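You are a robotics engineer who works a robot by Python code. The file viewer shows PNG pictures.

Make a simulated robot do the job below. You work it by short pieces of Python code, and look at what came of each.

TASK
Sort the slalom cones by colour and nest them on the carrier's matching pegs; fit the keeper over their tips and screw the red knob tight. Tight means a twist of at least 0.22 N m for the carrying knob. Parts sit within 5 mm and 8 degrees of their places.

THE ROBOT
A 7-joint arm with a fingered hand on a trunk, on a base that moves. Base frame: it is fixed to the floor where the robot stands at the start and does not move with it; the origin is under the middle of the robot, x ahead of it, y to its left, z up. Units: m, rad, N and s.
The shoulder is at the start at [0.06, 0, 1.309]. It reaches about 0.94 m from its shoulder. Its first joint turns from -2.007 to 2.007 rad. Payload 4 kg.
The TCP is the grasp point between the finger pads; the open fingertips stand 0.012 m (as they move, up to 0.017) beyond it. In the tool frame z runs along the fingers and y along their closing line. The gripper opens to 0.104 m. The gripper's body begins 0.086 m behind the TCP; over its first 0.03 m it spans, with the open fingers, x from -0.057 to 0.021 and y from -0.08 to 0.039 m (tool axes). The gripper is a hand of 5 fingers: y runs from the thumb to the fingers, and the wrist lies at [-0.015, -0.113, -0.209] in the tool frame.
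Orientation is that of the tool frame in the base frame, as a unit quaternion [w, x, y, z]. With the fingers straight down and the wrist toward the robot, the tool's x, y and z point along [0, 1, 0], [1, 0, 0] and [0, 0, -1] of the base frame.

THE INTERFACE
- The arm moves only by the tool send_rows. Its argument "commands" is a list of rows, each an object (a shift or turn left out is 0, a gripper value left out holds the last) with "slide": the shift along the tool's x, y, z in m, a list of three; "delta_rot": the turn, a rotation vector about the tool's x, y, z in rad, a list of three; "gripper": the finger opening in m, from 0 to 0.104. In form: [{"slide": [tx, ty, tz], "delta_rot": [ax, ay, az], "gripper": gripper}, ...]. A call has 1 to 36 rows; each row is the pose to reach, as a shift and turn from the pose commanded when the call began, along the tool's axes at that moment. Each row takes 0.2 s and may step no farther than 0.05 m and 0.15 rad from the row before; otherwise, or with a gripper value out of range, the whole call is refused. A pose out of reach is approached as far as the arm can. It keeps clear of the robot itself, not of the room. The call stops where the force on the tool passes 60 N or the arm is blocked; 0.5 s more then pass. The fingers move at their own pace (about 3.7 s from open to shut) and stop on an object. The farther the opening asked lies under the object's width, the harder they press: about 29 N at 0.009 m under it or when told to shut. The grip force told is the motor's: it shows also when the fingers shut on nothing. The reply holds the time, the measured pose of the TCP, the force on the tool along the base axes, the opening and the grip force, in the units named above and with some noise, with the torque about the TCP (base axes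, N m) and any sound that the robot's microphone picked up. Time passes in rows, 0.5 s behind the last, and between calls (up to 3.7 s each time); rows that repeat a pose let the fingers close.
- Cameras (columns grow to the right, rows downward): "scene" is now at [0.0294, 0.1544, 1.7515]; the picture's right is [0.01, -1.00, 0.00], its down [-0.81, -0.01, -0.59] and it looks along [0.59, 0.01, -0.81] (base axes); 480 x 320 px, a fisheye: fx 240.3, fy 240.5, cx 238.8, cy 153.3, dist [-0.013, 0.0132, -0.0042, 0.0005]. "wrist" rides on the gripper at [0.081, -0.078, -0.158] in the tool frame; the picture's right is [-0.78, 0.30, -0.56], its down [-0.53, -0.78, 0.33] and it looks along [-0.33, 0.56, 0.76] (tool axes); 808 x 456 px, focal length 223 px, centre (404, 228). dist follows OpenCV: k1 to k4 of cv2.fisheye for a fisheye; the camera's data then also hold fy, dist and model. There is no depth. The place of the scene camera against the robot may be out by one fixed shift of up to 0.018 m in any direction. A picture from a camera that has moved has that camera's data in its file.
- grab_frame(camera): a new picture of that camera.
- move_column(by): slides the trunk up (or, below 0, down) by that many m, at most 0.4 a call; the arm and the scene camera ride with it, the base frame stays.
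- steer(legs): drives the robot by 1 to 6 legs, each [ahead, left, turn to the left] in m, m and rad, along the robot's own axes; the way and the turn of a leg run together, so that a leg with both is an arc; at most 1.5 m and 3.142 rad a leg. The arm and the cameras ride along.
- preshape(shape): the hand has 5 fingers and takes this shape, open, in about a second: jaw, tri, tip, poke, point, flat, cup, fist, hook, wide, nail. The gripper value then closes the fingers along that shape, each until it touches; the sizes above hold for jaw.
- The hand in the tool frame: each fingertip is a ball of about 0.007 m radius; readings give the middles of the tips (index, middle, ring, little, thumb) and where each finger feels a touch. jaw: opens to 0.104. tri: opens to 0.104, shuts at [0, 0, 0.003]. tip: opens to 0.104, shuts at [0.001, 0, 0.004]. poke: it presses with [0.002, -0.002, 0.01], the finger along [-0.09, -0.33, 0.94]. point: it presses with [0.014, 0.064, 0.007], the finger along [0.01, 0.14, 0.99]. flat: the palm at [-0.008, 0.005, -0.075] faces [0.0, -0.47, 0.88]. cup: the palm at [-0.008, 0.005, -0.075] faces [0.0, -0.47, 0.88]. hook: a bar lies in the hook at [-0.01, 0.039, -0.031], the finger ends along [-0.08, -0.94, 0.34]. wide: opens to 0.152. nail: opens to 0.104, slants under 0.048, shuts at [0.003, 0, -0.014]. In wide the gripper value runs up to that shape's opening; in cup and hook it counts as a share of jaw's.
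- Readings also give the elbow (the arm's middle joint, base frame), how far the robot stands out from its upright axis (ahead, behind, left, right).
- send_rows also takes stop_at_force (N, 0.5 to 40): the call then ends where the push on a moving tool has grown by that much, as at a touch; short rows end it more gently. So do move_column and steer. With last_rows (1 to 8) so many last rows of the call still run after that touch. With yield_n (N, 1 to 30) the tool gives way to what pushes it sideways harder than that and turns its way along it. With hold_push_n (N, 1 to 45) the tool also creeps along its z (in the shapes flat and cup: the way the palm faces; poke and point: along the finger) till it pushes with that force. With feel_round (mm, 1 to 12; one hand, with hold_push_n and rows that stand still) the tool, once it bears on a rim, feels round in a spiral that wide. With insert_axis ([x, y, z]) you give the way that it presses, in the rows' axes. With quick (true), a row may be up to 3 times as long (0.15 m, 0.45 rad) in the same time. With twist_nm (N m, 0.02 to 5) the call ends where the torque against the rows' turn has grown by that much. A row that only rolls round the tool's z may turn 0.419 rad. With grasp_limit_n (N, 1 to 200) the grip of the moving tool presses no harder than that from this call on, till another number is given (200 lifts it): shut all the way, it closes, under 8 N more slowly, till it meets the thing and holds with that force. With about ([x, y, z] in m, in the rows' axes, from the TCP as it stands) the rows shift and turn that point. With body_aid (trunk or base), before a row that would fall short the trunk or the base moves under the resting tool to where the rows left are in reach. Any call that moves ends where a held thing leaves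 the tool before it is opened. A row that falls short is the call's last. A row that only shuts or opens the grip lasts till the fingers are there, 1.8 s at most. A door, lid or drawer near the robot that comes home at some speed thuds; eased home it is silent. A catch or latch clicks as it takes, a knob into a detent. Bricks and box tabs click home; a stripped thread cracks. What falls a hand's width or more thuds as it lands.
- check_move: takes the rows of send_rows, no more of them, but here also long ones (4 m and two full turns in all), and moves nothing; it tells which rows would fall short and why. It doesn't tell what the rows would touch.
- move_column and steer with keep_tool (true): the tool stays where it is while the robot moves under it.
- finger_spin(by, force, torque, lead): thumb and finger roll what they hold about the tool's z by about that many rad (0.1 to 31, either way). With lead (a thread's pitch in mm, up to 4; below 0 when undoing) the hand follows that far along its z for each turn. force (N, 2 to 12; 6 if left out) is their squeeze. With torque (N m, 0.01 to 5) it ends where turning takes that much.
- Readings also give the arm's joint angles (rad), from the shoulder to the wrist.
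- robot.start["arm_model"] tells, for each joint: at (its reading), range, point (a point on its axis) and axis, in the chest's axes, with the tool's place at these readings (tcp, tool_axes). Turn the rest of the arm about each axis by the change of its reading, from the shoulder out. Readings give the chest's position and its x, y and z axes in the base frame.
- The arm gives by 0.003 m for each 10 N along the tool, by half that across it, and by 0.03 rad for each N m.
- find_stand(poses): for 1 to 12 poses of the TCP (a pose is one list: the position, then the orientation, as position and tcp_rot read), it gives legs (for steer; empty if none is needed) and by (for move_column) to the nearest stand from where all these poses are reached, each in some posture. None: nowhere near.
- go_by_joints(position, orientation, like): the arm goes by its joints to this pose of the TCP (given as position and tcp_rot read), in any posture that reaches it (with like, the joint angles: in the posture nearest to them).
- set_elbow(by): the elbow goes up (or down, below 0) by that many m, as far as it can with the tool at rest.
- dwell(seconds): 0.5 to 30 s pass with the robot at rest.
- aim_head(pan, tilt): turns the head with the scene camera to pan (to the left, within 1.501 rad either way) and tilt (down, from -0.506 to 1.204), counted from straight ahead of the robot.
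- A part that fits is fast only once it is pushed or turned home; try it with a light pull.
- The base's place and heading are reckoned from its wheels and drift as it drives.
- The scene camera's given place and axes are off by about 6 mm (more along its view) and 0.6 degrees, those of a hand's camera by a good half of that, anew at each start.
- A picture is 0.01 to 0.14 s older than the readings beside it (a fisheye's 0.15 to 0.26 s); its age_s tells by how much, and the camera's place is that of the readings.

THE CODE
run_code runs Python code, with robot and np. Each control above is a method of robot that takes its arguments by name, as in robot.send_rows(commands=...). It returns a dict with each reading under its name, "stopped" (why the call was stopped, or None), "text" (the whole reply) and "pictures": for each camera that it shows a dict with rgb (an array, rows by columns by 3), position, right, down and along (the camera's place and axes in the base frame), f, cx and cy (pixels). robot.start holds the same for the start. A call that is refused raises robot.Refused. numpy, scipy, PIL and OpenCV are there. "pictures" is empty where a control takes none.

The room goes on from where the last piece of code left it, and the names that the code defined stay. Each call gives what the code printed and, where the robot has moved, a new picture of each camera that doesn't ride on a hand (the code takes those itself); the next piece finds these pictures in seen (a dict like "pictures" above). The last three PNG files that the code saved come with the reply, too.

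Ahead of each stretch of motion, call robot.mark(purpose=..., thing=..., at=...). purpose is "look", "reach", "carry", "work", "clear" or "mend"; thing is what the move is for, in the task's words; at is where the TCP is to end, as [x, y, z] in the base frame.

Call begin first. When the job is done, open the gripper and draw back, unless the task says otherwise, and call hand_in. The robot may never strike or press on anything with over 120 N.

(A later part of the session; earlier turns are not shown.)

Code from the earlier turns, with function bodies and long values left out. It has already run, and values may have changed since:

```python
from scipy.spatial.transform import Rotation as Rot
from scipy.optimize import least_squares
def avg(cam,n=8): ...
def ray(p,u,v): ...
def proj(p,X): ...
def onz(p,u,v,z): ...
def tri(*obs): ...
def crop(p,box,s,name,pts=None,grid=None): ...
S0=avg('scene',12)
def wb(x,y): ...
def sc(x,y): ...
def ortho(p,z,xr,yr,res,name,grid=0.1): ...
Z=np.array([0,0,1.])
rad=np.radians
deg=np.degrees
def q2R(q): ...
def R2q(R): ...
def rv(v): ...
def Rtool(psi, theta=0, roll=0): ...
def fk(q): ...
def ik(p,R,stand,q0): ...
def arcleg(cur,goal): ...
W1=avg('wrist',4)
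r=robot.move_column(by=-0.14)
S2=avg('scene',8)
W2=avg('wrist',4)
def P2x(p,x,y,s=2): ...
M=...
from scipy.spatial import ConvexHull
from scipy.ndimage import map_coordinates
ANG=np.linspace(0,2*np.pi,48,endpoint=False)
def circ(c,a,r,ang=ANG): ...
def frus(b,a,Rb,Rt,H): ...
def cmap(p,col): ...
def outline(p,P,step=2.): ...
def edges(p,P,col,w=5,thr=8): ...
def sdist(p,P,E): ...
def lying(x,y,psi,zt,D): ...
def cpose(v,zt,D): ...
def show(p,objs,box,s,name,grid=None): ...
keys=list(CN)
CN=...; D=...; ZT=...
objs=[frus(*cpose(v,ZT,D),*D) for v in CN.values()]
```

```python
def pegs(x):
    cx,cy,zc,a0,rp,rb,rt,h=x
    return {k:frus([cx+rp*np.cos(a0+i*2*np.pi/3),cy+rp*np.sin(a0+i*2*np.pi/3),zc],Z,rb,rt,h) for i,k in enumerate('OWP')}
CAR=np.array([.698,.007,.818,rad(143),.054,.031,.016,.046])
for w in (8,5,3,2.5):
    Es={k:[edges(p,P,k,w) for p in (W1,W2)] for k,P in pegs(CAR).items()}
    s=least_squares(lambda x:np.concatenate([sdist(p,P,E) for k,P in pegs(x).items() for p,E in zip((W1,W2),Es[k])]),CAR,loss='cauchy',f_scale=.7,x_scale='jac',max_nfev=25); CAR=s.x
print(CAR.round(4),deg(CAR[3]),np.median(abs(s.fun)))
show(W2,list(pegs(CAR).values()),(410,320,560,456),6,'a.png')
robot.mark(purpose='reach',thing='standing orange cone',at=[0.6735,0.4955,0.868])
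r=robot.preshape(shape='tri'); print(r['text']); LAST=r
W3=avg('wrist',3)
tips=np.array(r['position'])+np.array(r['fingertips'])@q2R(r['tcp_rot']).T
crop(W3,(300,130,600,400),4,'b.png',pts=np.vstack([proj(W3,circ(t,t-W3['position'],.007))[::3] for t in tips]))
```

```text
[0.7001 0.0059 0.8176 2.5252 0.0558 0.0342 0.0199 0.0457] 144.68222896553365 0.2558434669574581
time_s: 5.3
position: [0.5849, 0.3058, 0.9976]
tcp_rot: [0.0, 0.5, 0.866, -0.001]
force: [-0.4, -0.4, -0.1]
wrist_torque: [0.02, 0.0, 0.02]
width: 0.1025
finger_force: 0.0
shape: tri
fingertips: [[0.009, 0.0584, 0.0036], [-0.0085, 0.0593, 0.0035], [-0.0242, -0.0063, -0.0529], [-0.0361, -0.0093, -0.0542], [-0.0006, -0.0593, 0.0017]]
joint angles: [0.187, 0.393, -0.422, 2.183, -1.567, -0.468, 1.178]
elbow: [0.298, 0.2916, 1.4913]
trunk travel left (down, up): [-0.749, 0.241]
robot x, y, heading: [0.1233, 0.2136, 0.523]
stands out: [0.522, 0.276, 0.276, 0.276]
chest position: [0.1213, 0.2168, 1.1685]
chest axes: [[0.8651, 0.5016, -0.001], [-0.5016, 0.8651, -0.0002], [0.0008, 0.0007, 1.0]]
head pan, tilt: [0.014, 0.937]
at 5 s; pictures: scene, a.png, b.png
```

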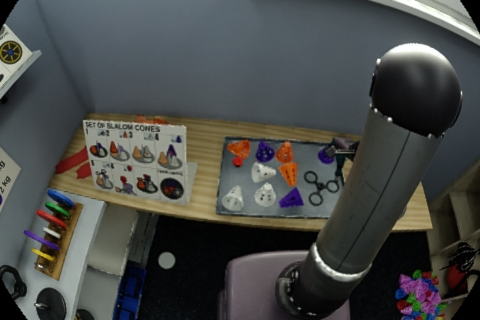

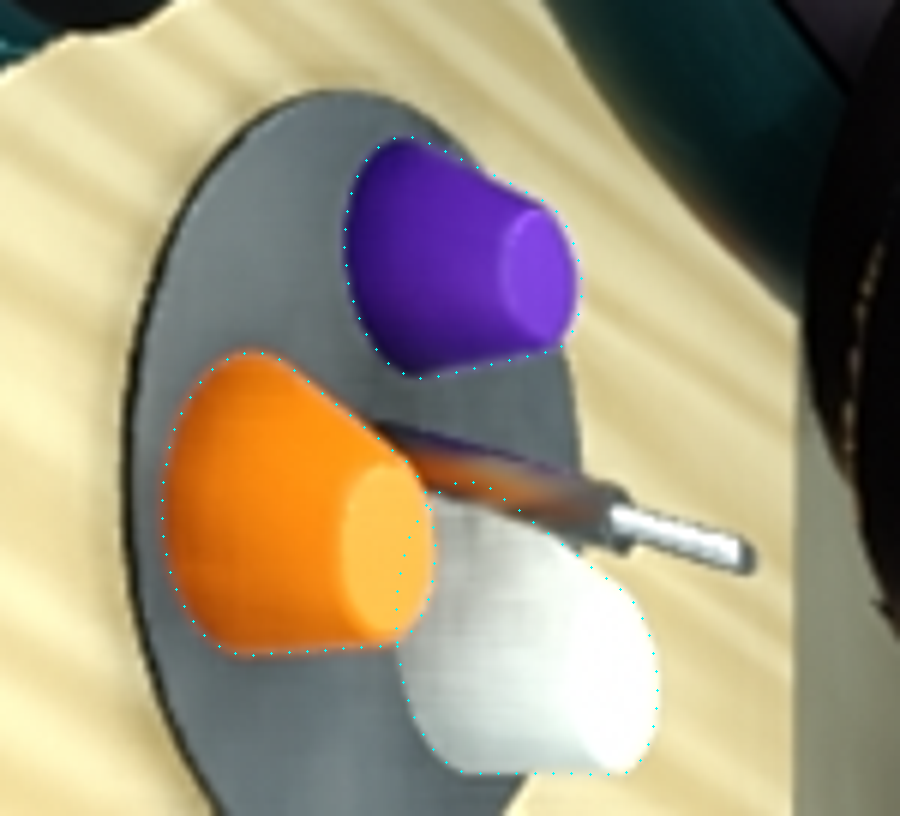

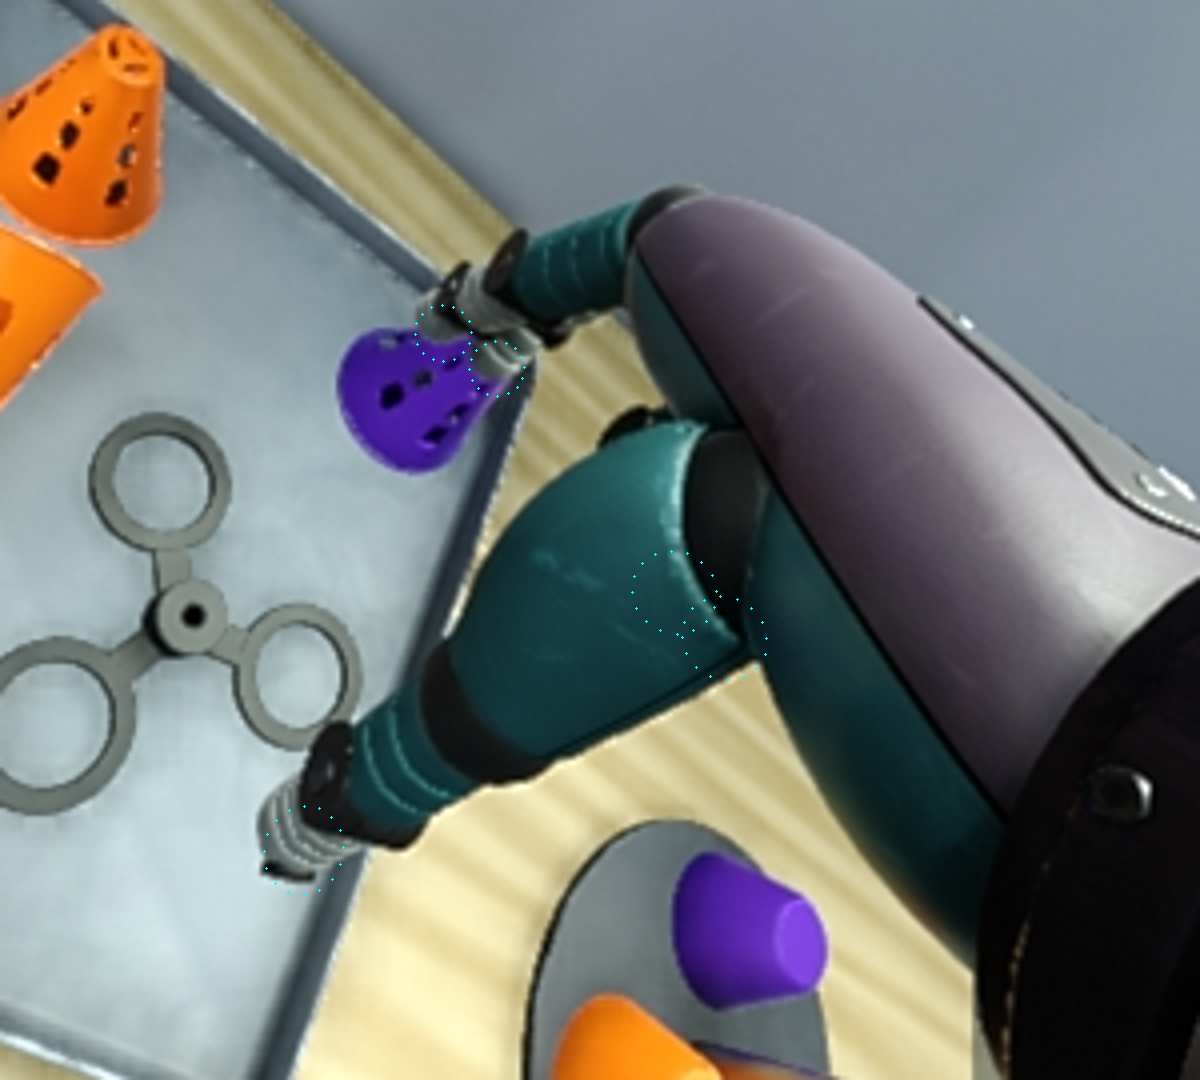

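```python
CMD={'p':np.array([0.5847,0.3056,0.9975]),'R':Rtool(120),'g':0.104}
def meas(r): return np.array(r['position']),q2R(r['tcp_rot'])
def brief(r):
    keys=[k for k in r if k not in ('text','pictures','elbow','trunk travel left (down, up)','robot x, y, heading','stands out','chest position','chest axes','head pan, tilt','shape')]
    print({k:r[k] for k in keys})
def plan(wps,start=None,acc=.02):
    # wps: dict(p,R,g,v (m per row),w (rad per row),b (corner blend share)); returns absolute poses per row
    st=start or CMD; P=[st['p']];Rs=[st['R']];G=[st['g']];T=[];B=[]
    for w in wps:
        P.append(np.array(w.get('p',P[-1]),float));Rs.append(w.get('R',Rs[-1]));G.append(w.get('g',G[-1]));B.append(w.get('b',1.0))
        T.append(max(np.linalg.norm(P[-1]-P[-2])/w.get('v',.043),Rot.from_matrix(Rs[-2].T@Rs[-1]).magnitude()/w.get('w',.135),abs(G[-1]-G[-2])/.0056*w.get('gw',1),.3))
    t0=np.r_[0,np.cumsum(T)]; B=[1.0]+B[:-1]+[1.0]
    def ramp(t,b): return 0. if t<=-b else (t if t>=b else (t+b)**2/(4*b))
    n=int(np.ceil(t0[-1]+1.6)); out=[]
    for t in np.linspace(-.6,t0[-1]+1,n+1)[1:]:
        p=P[0].copy();R=Rs[0].copy();g=G[0]
        for i in range(len(T)):
            s=np.clip((ramp(t-t0[i],max(B[i],1e-6))-ramp(t-t0[i+1],max(B[i+1],1e-6)))/T[i],0,1)
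            p+=s*(P[i+1]-P[i]); g+=s*(G[i+1]-G[i]); R=R@rv(s*Rot.from_matrix(Rs[i].T@Rs[i+1]).as_rotvec())
        out.append((p,R,g))
    return out
def torows(ps,grip=True):
    rows=[]
    for p,R,g in ps:
        d={'slide':[float(x) for x in CMD['R'].T@(p-CMD['p'])],'delta_rot':[float(x) for x in Rot.from_matrix(CMD['R'].T@R).as_rotvec()]}
        if grip: d['gripper']=float(np.clip(g,0,.104))
        rows.append(d)
    return rows
def sync(r,kp=.7,kr=.35):
    p,R=meas(r); CMD['p']=CMD['p']+kp*(p-CMD['p']); CMD['R']=CMD['R']@rv(kr*Rot.from_matrix(CMD['R'].T@R).as_rotvec())
def run(ps,free=True,quiet=False,**kw):
    global LAST
    for i in range(0,len(ps),36):
        ch=ps[i:i+36]; grip=any(abs(g-CMD['g'])>1e-6 for _,_,g in ch)
        r=robot.send_rows(commands=torows(ch,grip),**kw); LAST=r
        CMD.update(p=ch[-1][0].copy(),R=ch[-1][1].copy(),g=ch[-1][2]); p,R=meas(r)
        e=(p-CMD['p']); er=Rot.from_matrix(CMD['R'].T@R).magnitude()
        if r['stopped'] or np.linalg.norm(e)>.006 or er>.04 or 'hold_push_n' in kw or 'yield_n' in kw:
            sync(r,1,1); print('ended off plan:',r['stopped'],e.round(4),round(er,3)); brief(r); r['off']=True; return r
        if free: sync(r)
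    if not quiet: print('rows',len(ps),'err',e.round(4),round(er,4)); brief(r)
    r['off']=False; return r
def go(wps,**kw): return run(plan(wps),**kw)
def chk(wps):
    ps=[];p=CMD['p'];R=CMD['R']
    for w in wps: p=np.array(w.get('p',p),float);R=w.get('R',R);ps.append((p,R,0))
    r=robot.check_move(commands=torows(ps,False)); print(r['text']); return r
def grip(g,**kw): return run([(CMD['p'],CMD['R'],g)],free=False,**kw)
VIEWS=[]
def look(n=3):
    w=avg('wrist',n); w['tcp']=meas(LAST); w['CN']={k:list(v) for k,v in CN.items()}; VIEWS.append(w); return w
for w_ in (W1,W2): w_['CN']={k:list(v) for k,v in CN.items()}; VIEWS.append(w_)
def refit(k,views,ws=(8,5,3),v=None):
    v=CN[k] if v is None else v
    for w in ws:
        Es=[edges(p,frus(*cpose(v,ZT,D),*D),k[0],w) for p in views]
        s=least_squares(lambda x:np.concatenate([sdist(p,frus(*cpose(x,ZT,D),*D),E) for p,E in zip(views,Es)]),v,loss='cauchy',x_scale=[.01,.01,.2][:len(v)]); v=list(s.x)
    print(k,np.round(v[:2],4),np.round(deg(v[2:]),1),'was',np.round(CN[k][:2],4),np.round(deg(CN[k][2:]),1),'res',np.median(abs(s.fun)).round(2),len(s.fun)); return v
x,y=CN['O1']
wp=[dict(p=[x,y,.96],R=Rtool(120),g=.07,b=1.5),dict(p=[x,y,.925],g=.064,v=.025)]
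chk(wp+[dict(p=[x,y,.868]),dict(p=[x,y,.99]),dict(p=[.655,.038,.99],R=Rtool(60)),dict(p=[.655,.038,.88])])
r=go(wp)
w=look(); v=refit('O1',[w])
show(w,[frus(*cpose(v,ZT,D),*D) for v in CN.values()],(0,0,808,456),2,'a.png')
```

```text
every row is in reach
fingertips at the last pose, as now bent (base frame): [[0.709, 0.015, 0.877], [0.701, -0.001, 0.876], [0.636, 0.018, 0.933], [0.628, 0.01, 0.935], [0.603, 0.066, 0.878]]
rows 10 err [-0.0014 -0.0006 -0.001 ] 0.002
{'stopped': None, 'time_s': 8.6, 'position': [0.6721, 0.4949, 0.924], 'tcp_rot': [0.0, 0.5, 0.866, -0.001], 'force': [-0.1, 0.4, 0.9], 'wrist_torque': [0.03, 0.01, 0.01], 'width': 0.0635, 'finger_force': 0.0, 'fingertips': [[0.0091, 0.0388, 0.0046], [-0.0091, 0.039, 0.0046], [-0.0254, -0.0075, -0.0552], [-0.0367, -0.0084, -0.0614], [0.0002, -0.0393, 0.0019]], 'joint angles': [-0.07, 0.784, -0.241, 1.759, -1.351, -0.201, 1.367], "joints allow a turn about the tool's z of": [3.142, -5.934]}
O1 [0.6679 0.4931] [] was [0.6735 0.4955] [] res 0.62 12
at 9 s; pictures: scene, a.png
```

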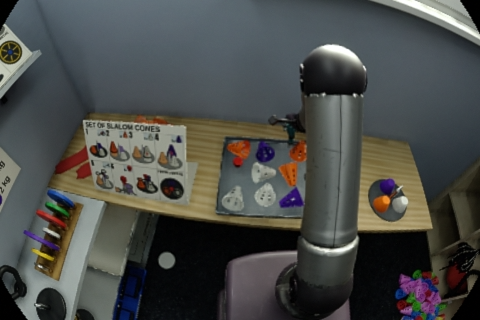

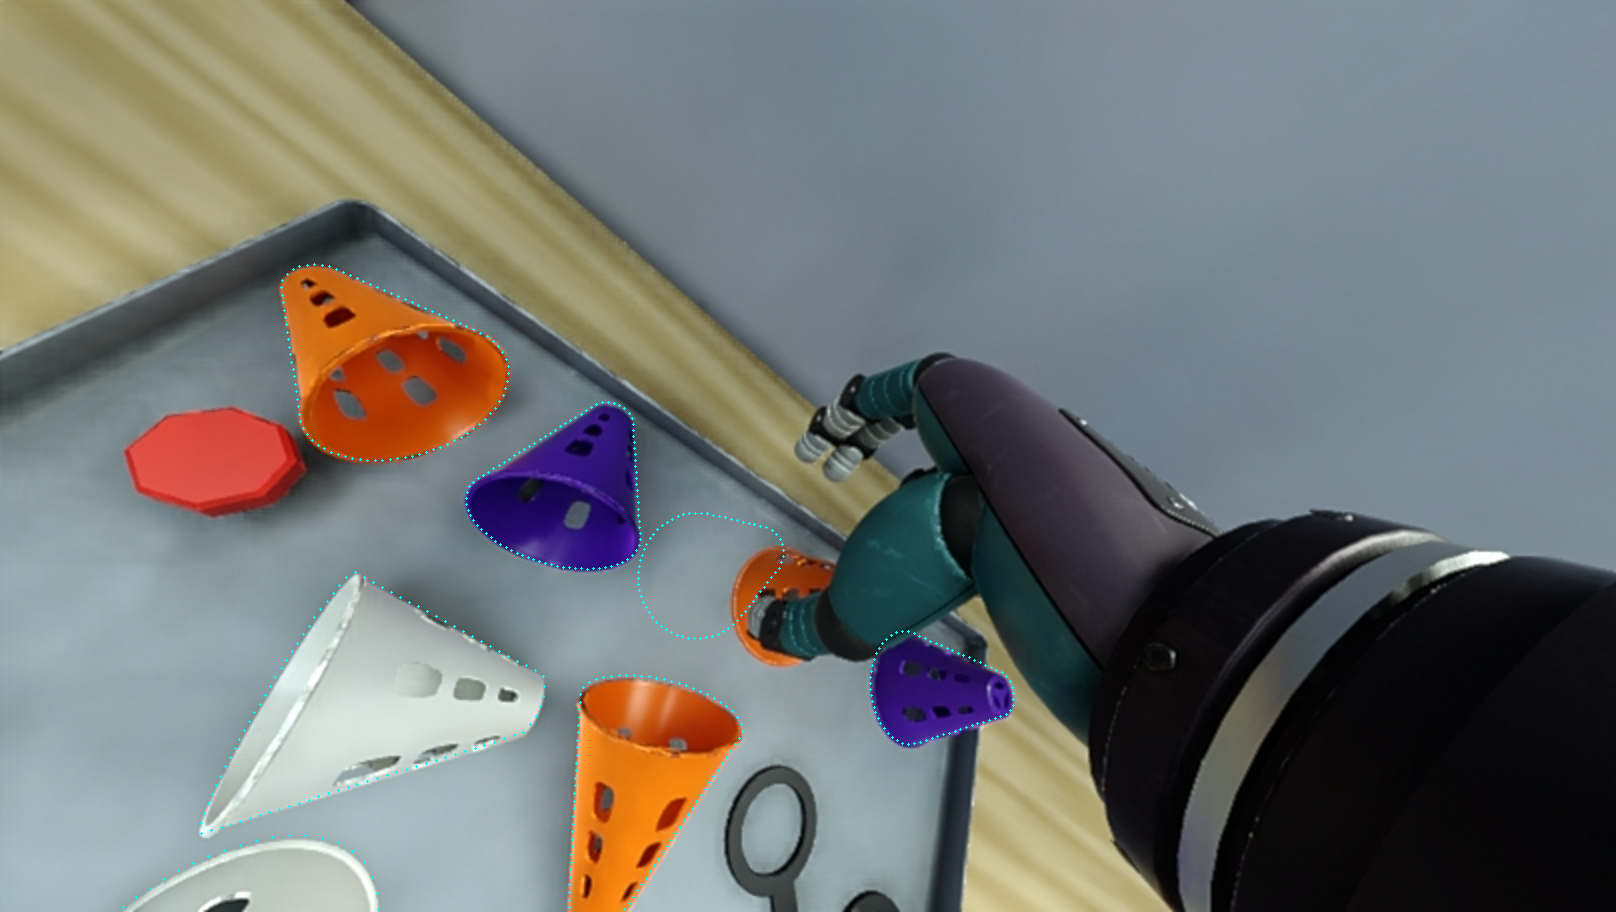

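```python
w=look(); S=avg('scene',6)
g0=onz(w,388,303,ZT); print(g0)
v=refit('O1',[w],ws=(10,6,4,3),v=list(g0[:2])); CN['O1']=v
for w_ in VIEWS[2:]: w_['CN']['O1']=v
objs=[frus(*cpose(v,ZT,D),*D) for v in CN.values()]
show(w,objs,(280,170,540,400),5,'a.png'); show(S,objs,(200,100,360,230),8,'b.png')
```

```text
[0.70536138 0.44671365 0.80551784]
O1 [0.7101 0.4456] [] was [0.6735 0.4955] [] res 0.25 57
at 9 s; pictures: a.png, b.png
```

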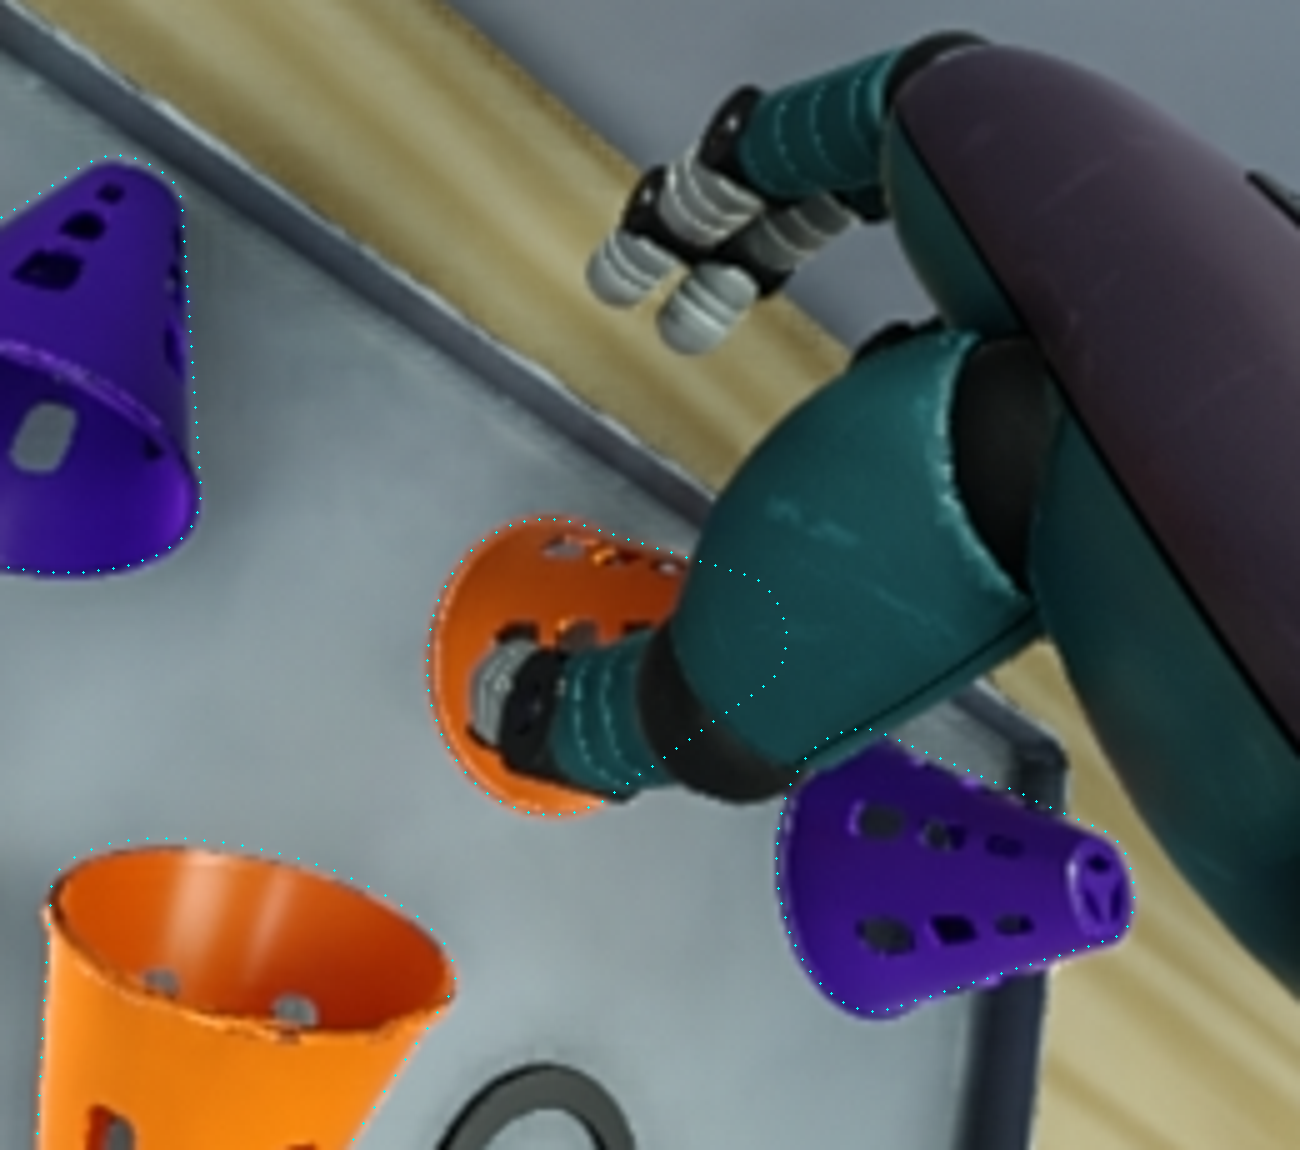

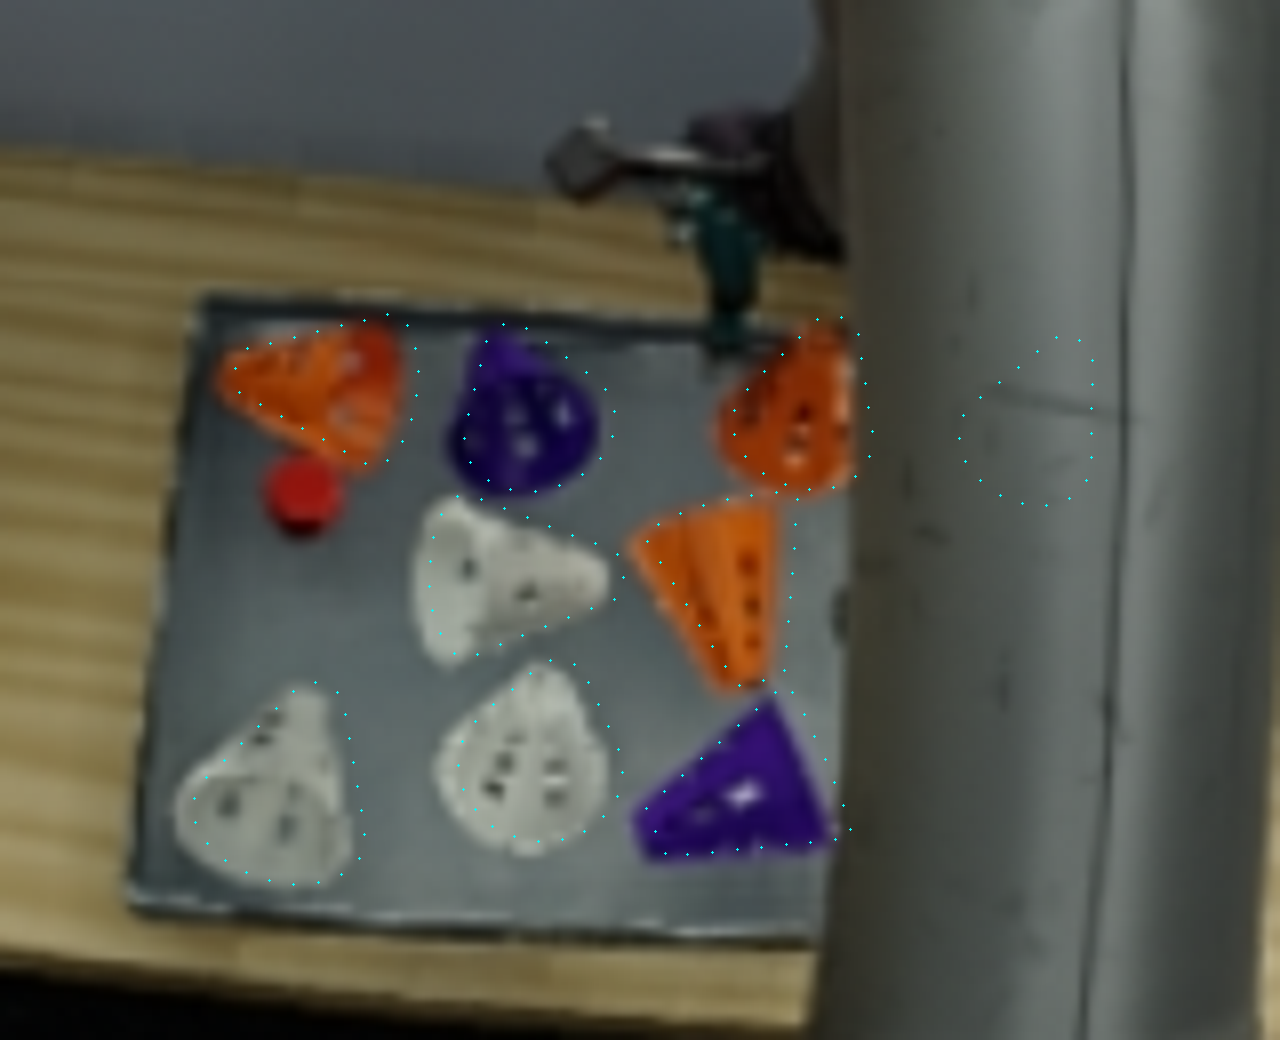

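```python
x,y=CN['O1']
robot.mark(purpose='reach',thing='standing orange cone',at=[x,y,0.866])
r=go([dict(p=[x,y,.918],R=Rtool(120),v=.03,b=.8),dict(p=[x,y,.866],v=.018)])
w=look(); v=refit('O1',[w])
objs=[frus(*cpose(v,ZT,D),*D) for v in CN.values()]
show(w,objs,(280,170,540,400),5,'a.png')
```

```text
rows 7 err [-0.0017 -0.0014  0.0005] 0.002
{'stopped': None, 'time_s': 10.4, 'position': [0.7084, 0.4442, 0.8665], 'tcp_rot': [0.0, 0.5, 0.866, -0.001], 'force': [-0.4, 0.0, 0.6], 'wrist_torque': [0.02, -0.02, -0.02], 'width': 0.0635, 'finger_force': 0.0, 'fingertips': [[0.0091, 0.0388, 0.0046], [-0.0091, 0.039, 0.0046], [-0.0254, -0.0075, -0.0552], [-0.0367, -0.0084, -0.0614], [0.0002, -0.0393, 0.0019]], 'joint angles': [0.038, 0.962, -0.279, 1.662, -1.18, -0.328, 1.14], "joints allow a turn about the tool's z of": [3.142, -5.76]}
O1 [0.7097 0.4467] [] was [0.7101 0.4456] [] res 0.45 83
at 10 s; pictures: scene, a.png
```

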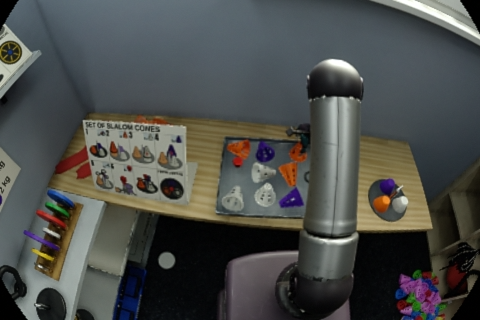

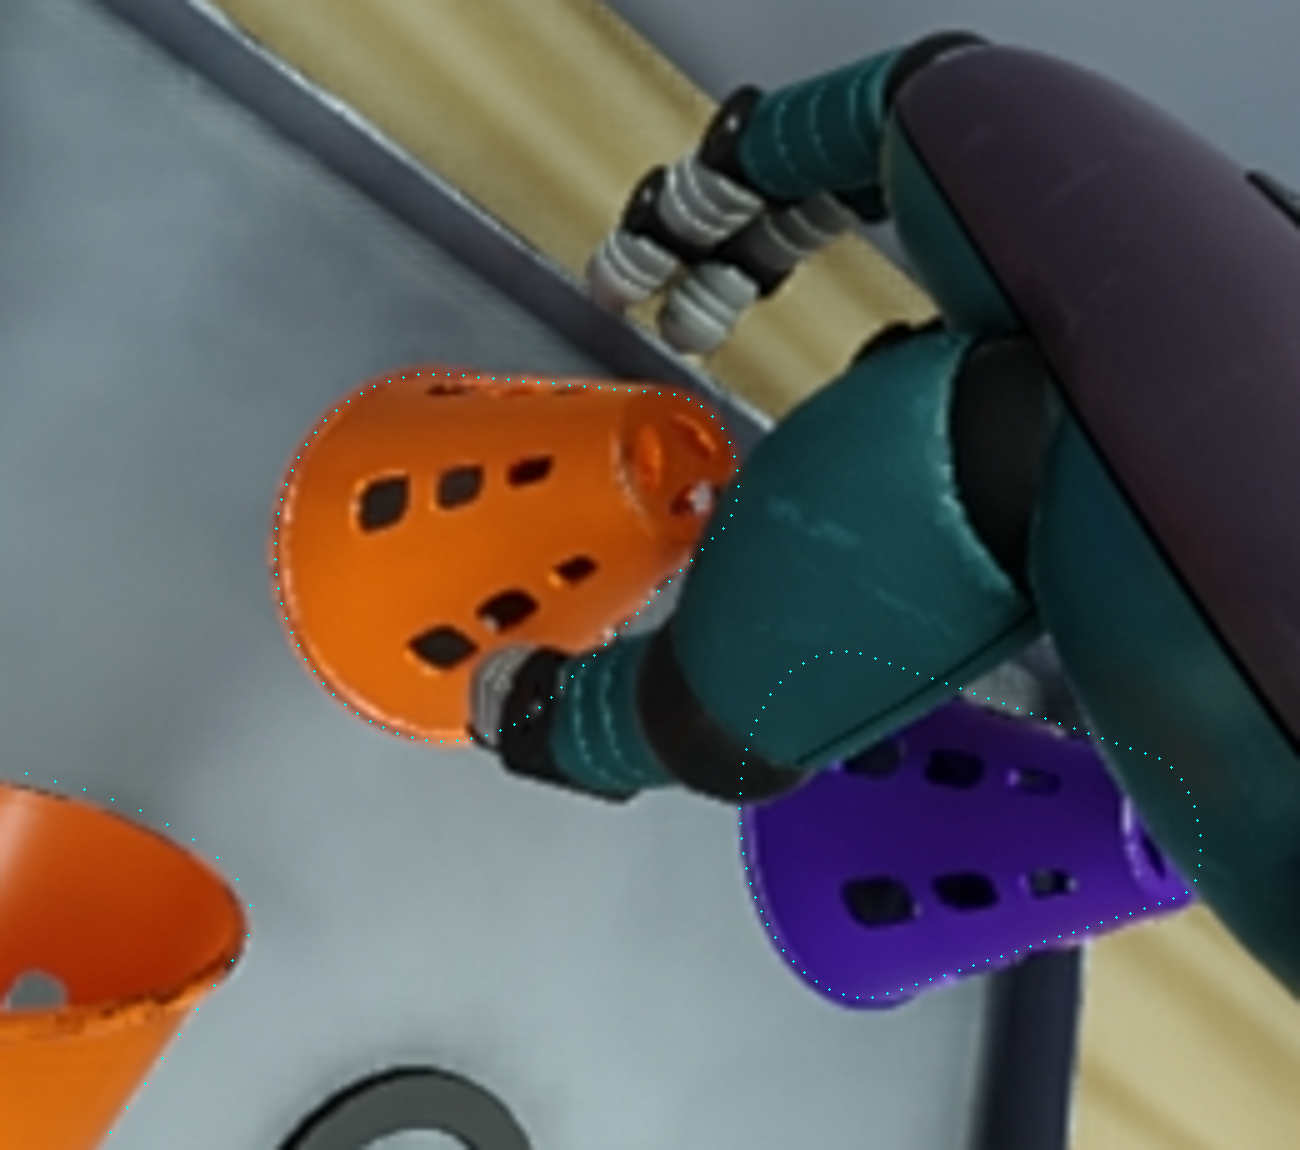

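```python
r=grip(.028,grasp_limit_n=8)
def inhand(w,col,b0,a0,ws=(8,5,3),pr=True):
    # b0,a0 in the tool frame; returns the same refined
    p,R=w['tcp']; b=np.array(b0,float); a=np.array(a0,float)
    for k in ws:
        E=edges(w,frus(p+R@b,R@a,*D),col,k); u=np.cross(a,[0,1,0]); u/=np.linalg.norm(u); v=np.cross(a,u)
        def un(x): aa=a+x[3]*u+x[4]*v; return b+x[:3],aa/np.linalg.norm(aa)
        def f(x): bb,aa=un(x); return np.r_[sdist(w,frus(p+R@bb,R@aa,*D),E),x[:3]*30,x[3:]*1]
        s=least_squares(f,np.zeros(5),loss='cauchy',f_scale=.8,x_scale=[.01]*3+[.2]*2); b,a=un(s.x)
    if pr: print('in hand: base',b.round(4),'axis',a.round(3),'world axis',(R@a).round(3),'world base',(p+R@b).round(4),'res',np.median(abs(s.fun)).round(2),len(E))
    return b,a
def totool(b,a): p,R=meas(LAST); return R.T@(b-p),R.T@a
def toworld(b,a,pose=None): p,R=pose or meas(LAST); return p+R@b,R@a
w=look(); hb,ha=inhand(w,'O',*totool(*cpose(CN['O1'],ZT,D)))
show(w,[frus(*toworld(hb,ha),*D)],(280,170,540,400),5,'a.png')
```

```text
rows 1 err [-0.0004 -0.0002  0.0003] 0.0013
{'stopped': None, 'time_s': 12.0, 'position': [0.7085, 0.4444, 0.8667], 'tcp_rot': [0.0, 0.5, 0.866, -0.001], 'force': [-0.2, 0.4, 1.7], 'mean force': [0.13, -0.07, 0.17], 'wrist_torque': [-0.03, -0.03, -0.01], 'width': 0.0327, 'finger_force': 5.0, 'fingertips': [[0.0084, 0.0214, 0.0036], [-0.009, 0.0228, 0.004], [-0.0233, -0.0071, -0.0625], [-0.0358, -0.0078, -0.0667], [-0.0004, -0.026, 0.0027]], 'touch': [[0.0068, 0.0168, 0.0059], [-0.007, 0.0187, 0.0052], None, None, [0.0006, -0.021, 0.0054]], 'joint angles': [0.038, 0.962, -0.279, 1.662, -1.178, -0.328, 1.14], "joints allow a turn about the tool's z of": [3.142, -5.76]}
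in hand: base [0.0021 0.0027 0.0564] axis [ 0.024 -0.016 -1.   ] world axis [-0.025  0.014  1.   ] world base [0.7097 0.4475 0.8103] res 0.22 79
at 12 s; pictures: scene, a.png
```

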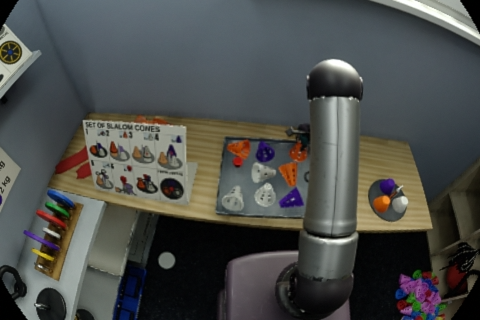

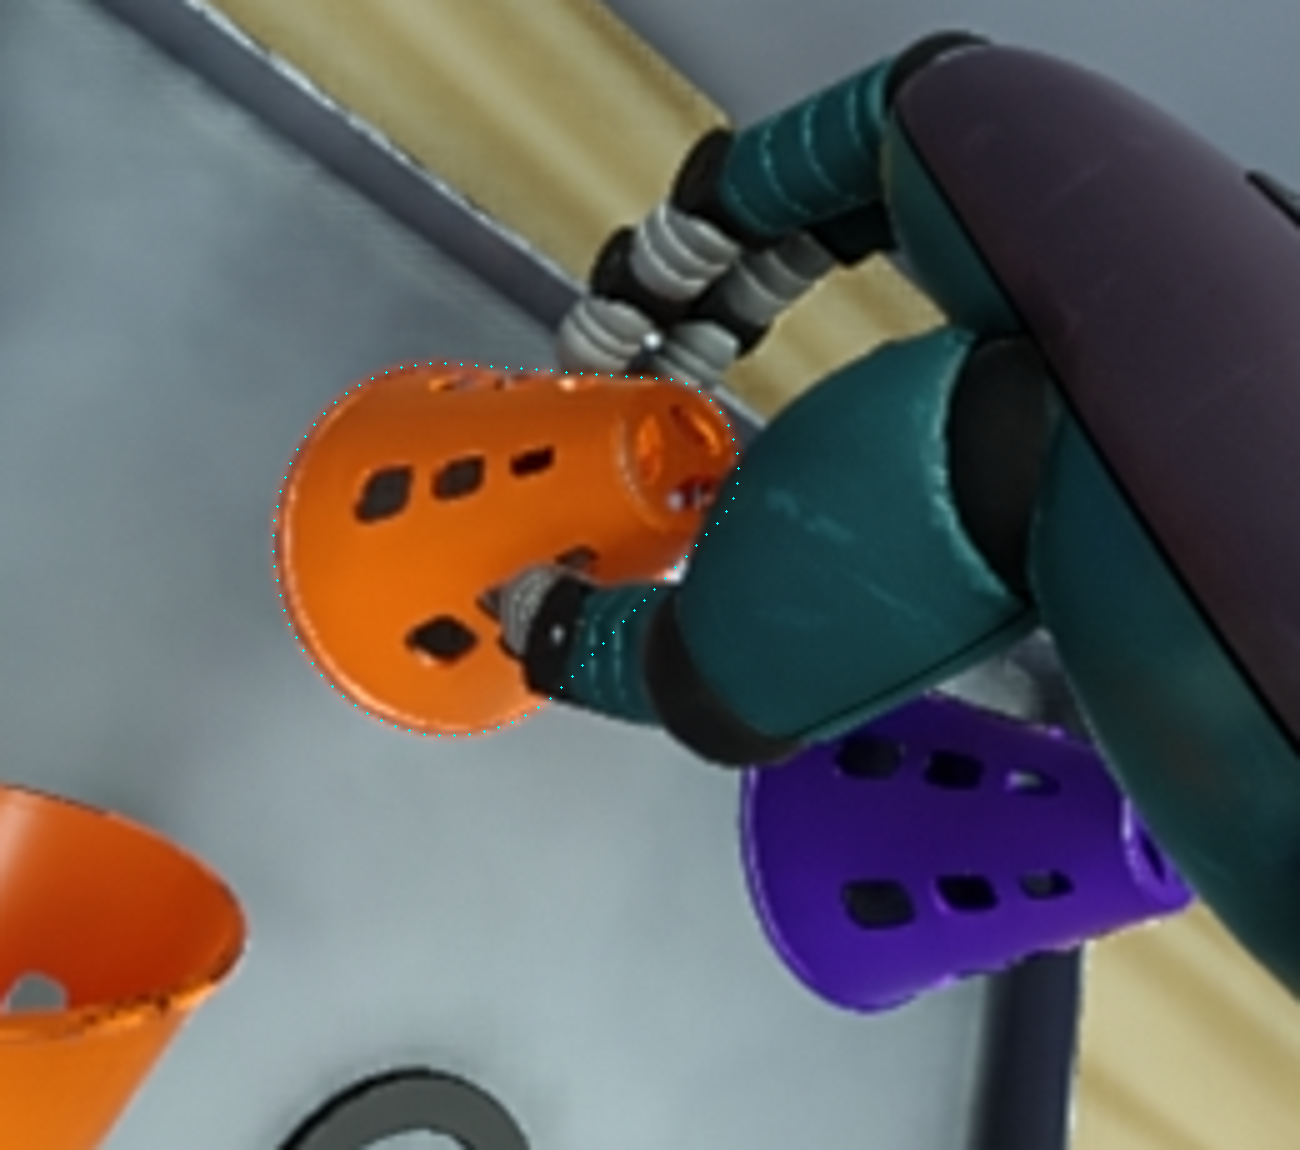

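```python
def pegxy(k,C=None):
    C=CAR if C is None else C; a=C[3]+'OWP'.index(k)*2*np.pi/3; return np.array([C[0]+C[4]*np.cos(a),C[1]+C[4]*np.sin(a)])
px,py=pegxy('O'); x,y=CMD['p'][:2]
wp=[dict(p=[x,y,.90],v=.02),dict(p=[x-.01,y-.03,.975],R=Rtool(105),b=1.5),dict(p=[px,py+.02,.985],R=Rtool(10),b=1.5),dict(p=[px,py,.95],R=Rtool(0),v=.02)]
c=chk(wp+[dict(p=[px,py,.88])])
if c['text'].startswith('every'):
    robot.mark(purpose='carry',thing='orange cone to the orange peg',at=[px,py,0.88])
    r=go(wp)
    w=look(); hb,ha=inhand(w,'O',hb,ha)
    show(w,[frus(*toworld(hb,ha),*D)]+list(pegs(CAR).values()),(0,0,808,456),2,'a.png')
    show(w,[frus(*toworld(hb,ha),*D)]+list(pegs(CAR).values()),(220,140,480,370),5,'b.png')
```

```text
every row is in reach
fingertips at the last pose, as now bent (base frame): [[0.665, 0.017, 0.876], [0.647, 0.015, 0.876], [0.632, 0.045, 0.942], [0.62, 0.046, 0.947], [0.656, 0.064, 0.877]]
rows 20 err [ 0.0028 -0.0006  0.0004] 0.0049
{'stopped': None, 'time_s': 17.7, 'position': [0.6574, 0.0375, 0.9504], 'tcp_rot': [0.002, 1.0, 0.001, 0.001], 'force': [-0.3, 0.7, 0.8], 'wrist_torque': [-0.01, 0.03, 0.03], 'width': 0.0337, 'finger_force': 5.7, 'fingertips': [[0.0083, 0.021, 0.0029], [-0.0088, 0.0241, 0.0044], [-0.0244, -0.0037, -0.0649], [-0.0374, -0.0043, -0.0701], [-0.0004, -0.026, 0.0027]], 'touch': [[0.0068, 0.0165, 0.0052], [-0.0064, 0.019, 0.005], None, None, [-0.0003, -0.0202, 0.0053]], 'joint angles': [0.276, 0.878, -0.635, 1.646, -0.284, 0.627, 1.632], "joints allow a turn about the tool's z of": [2.094, -1.222]}
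in hand: base [0.001  0.0005 0.0568] axis [ 0.011 -0.016 -1.   ] world axis [0.009 0.02  1.   ] world base [0.6585 0.0368 0.8936] res 0.27 64
at 18 s; pictures: scene, a.png, b.png
```

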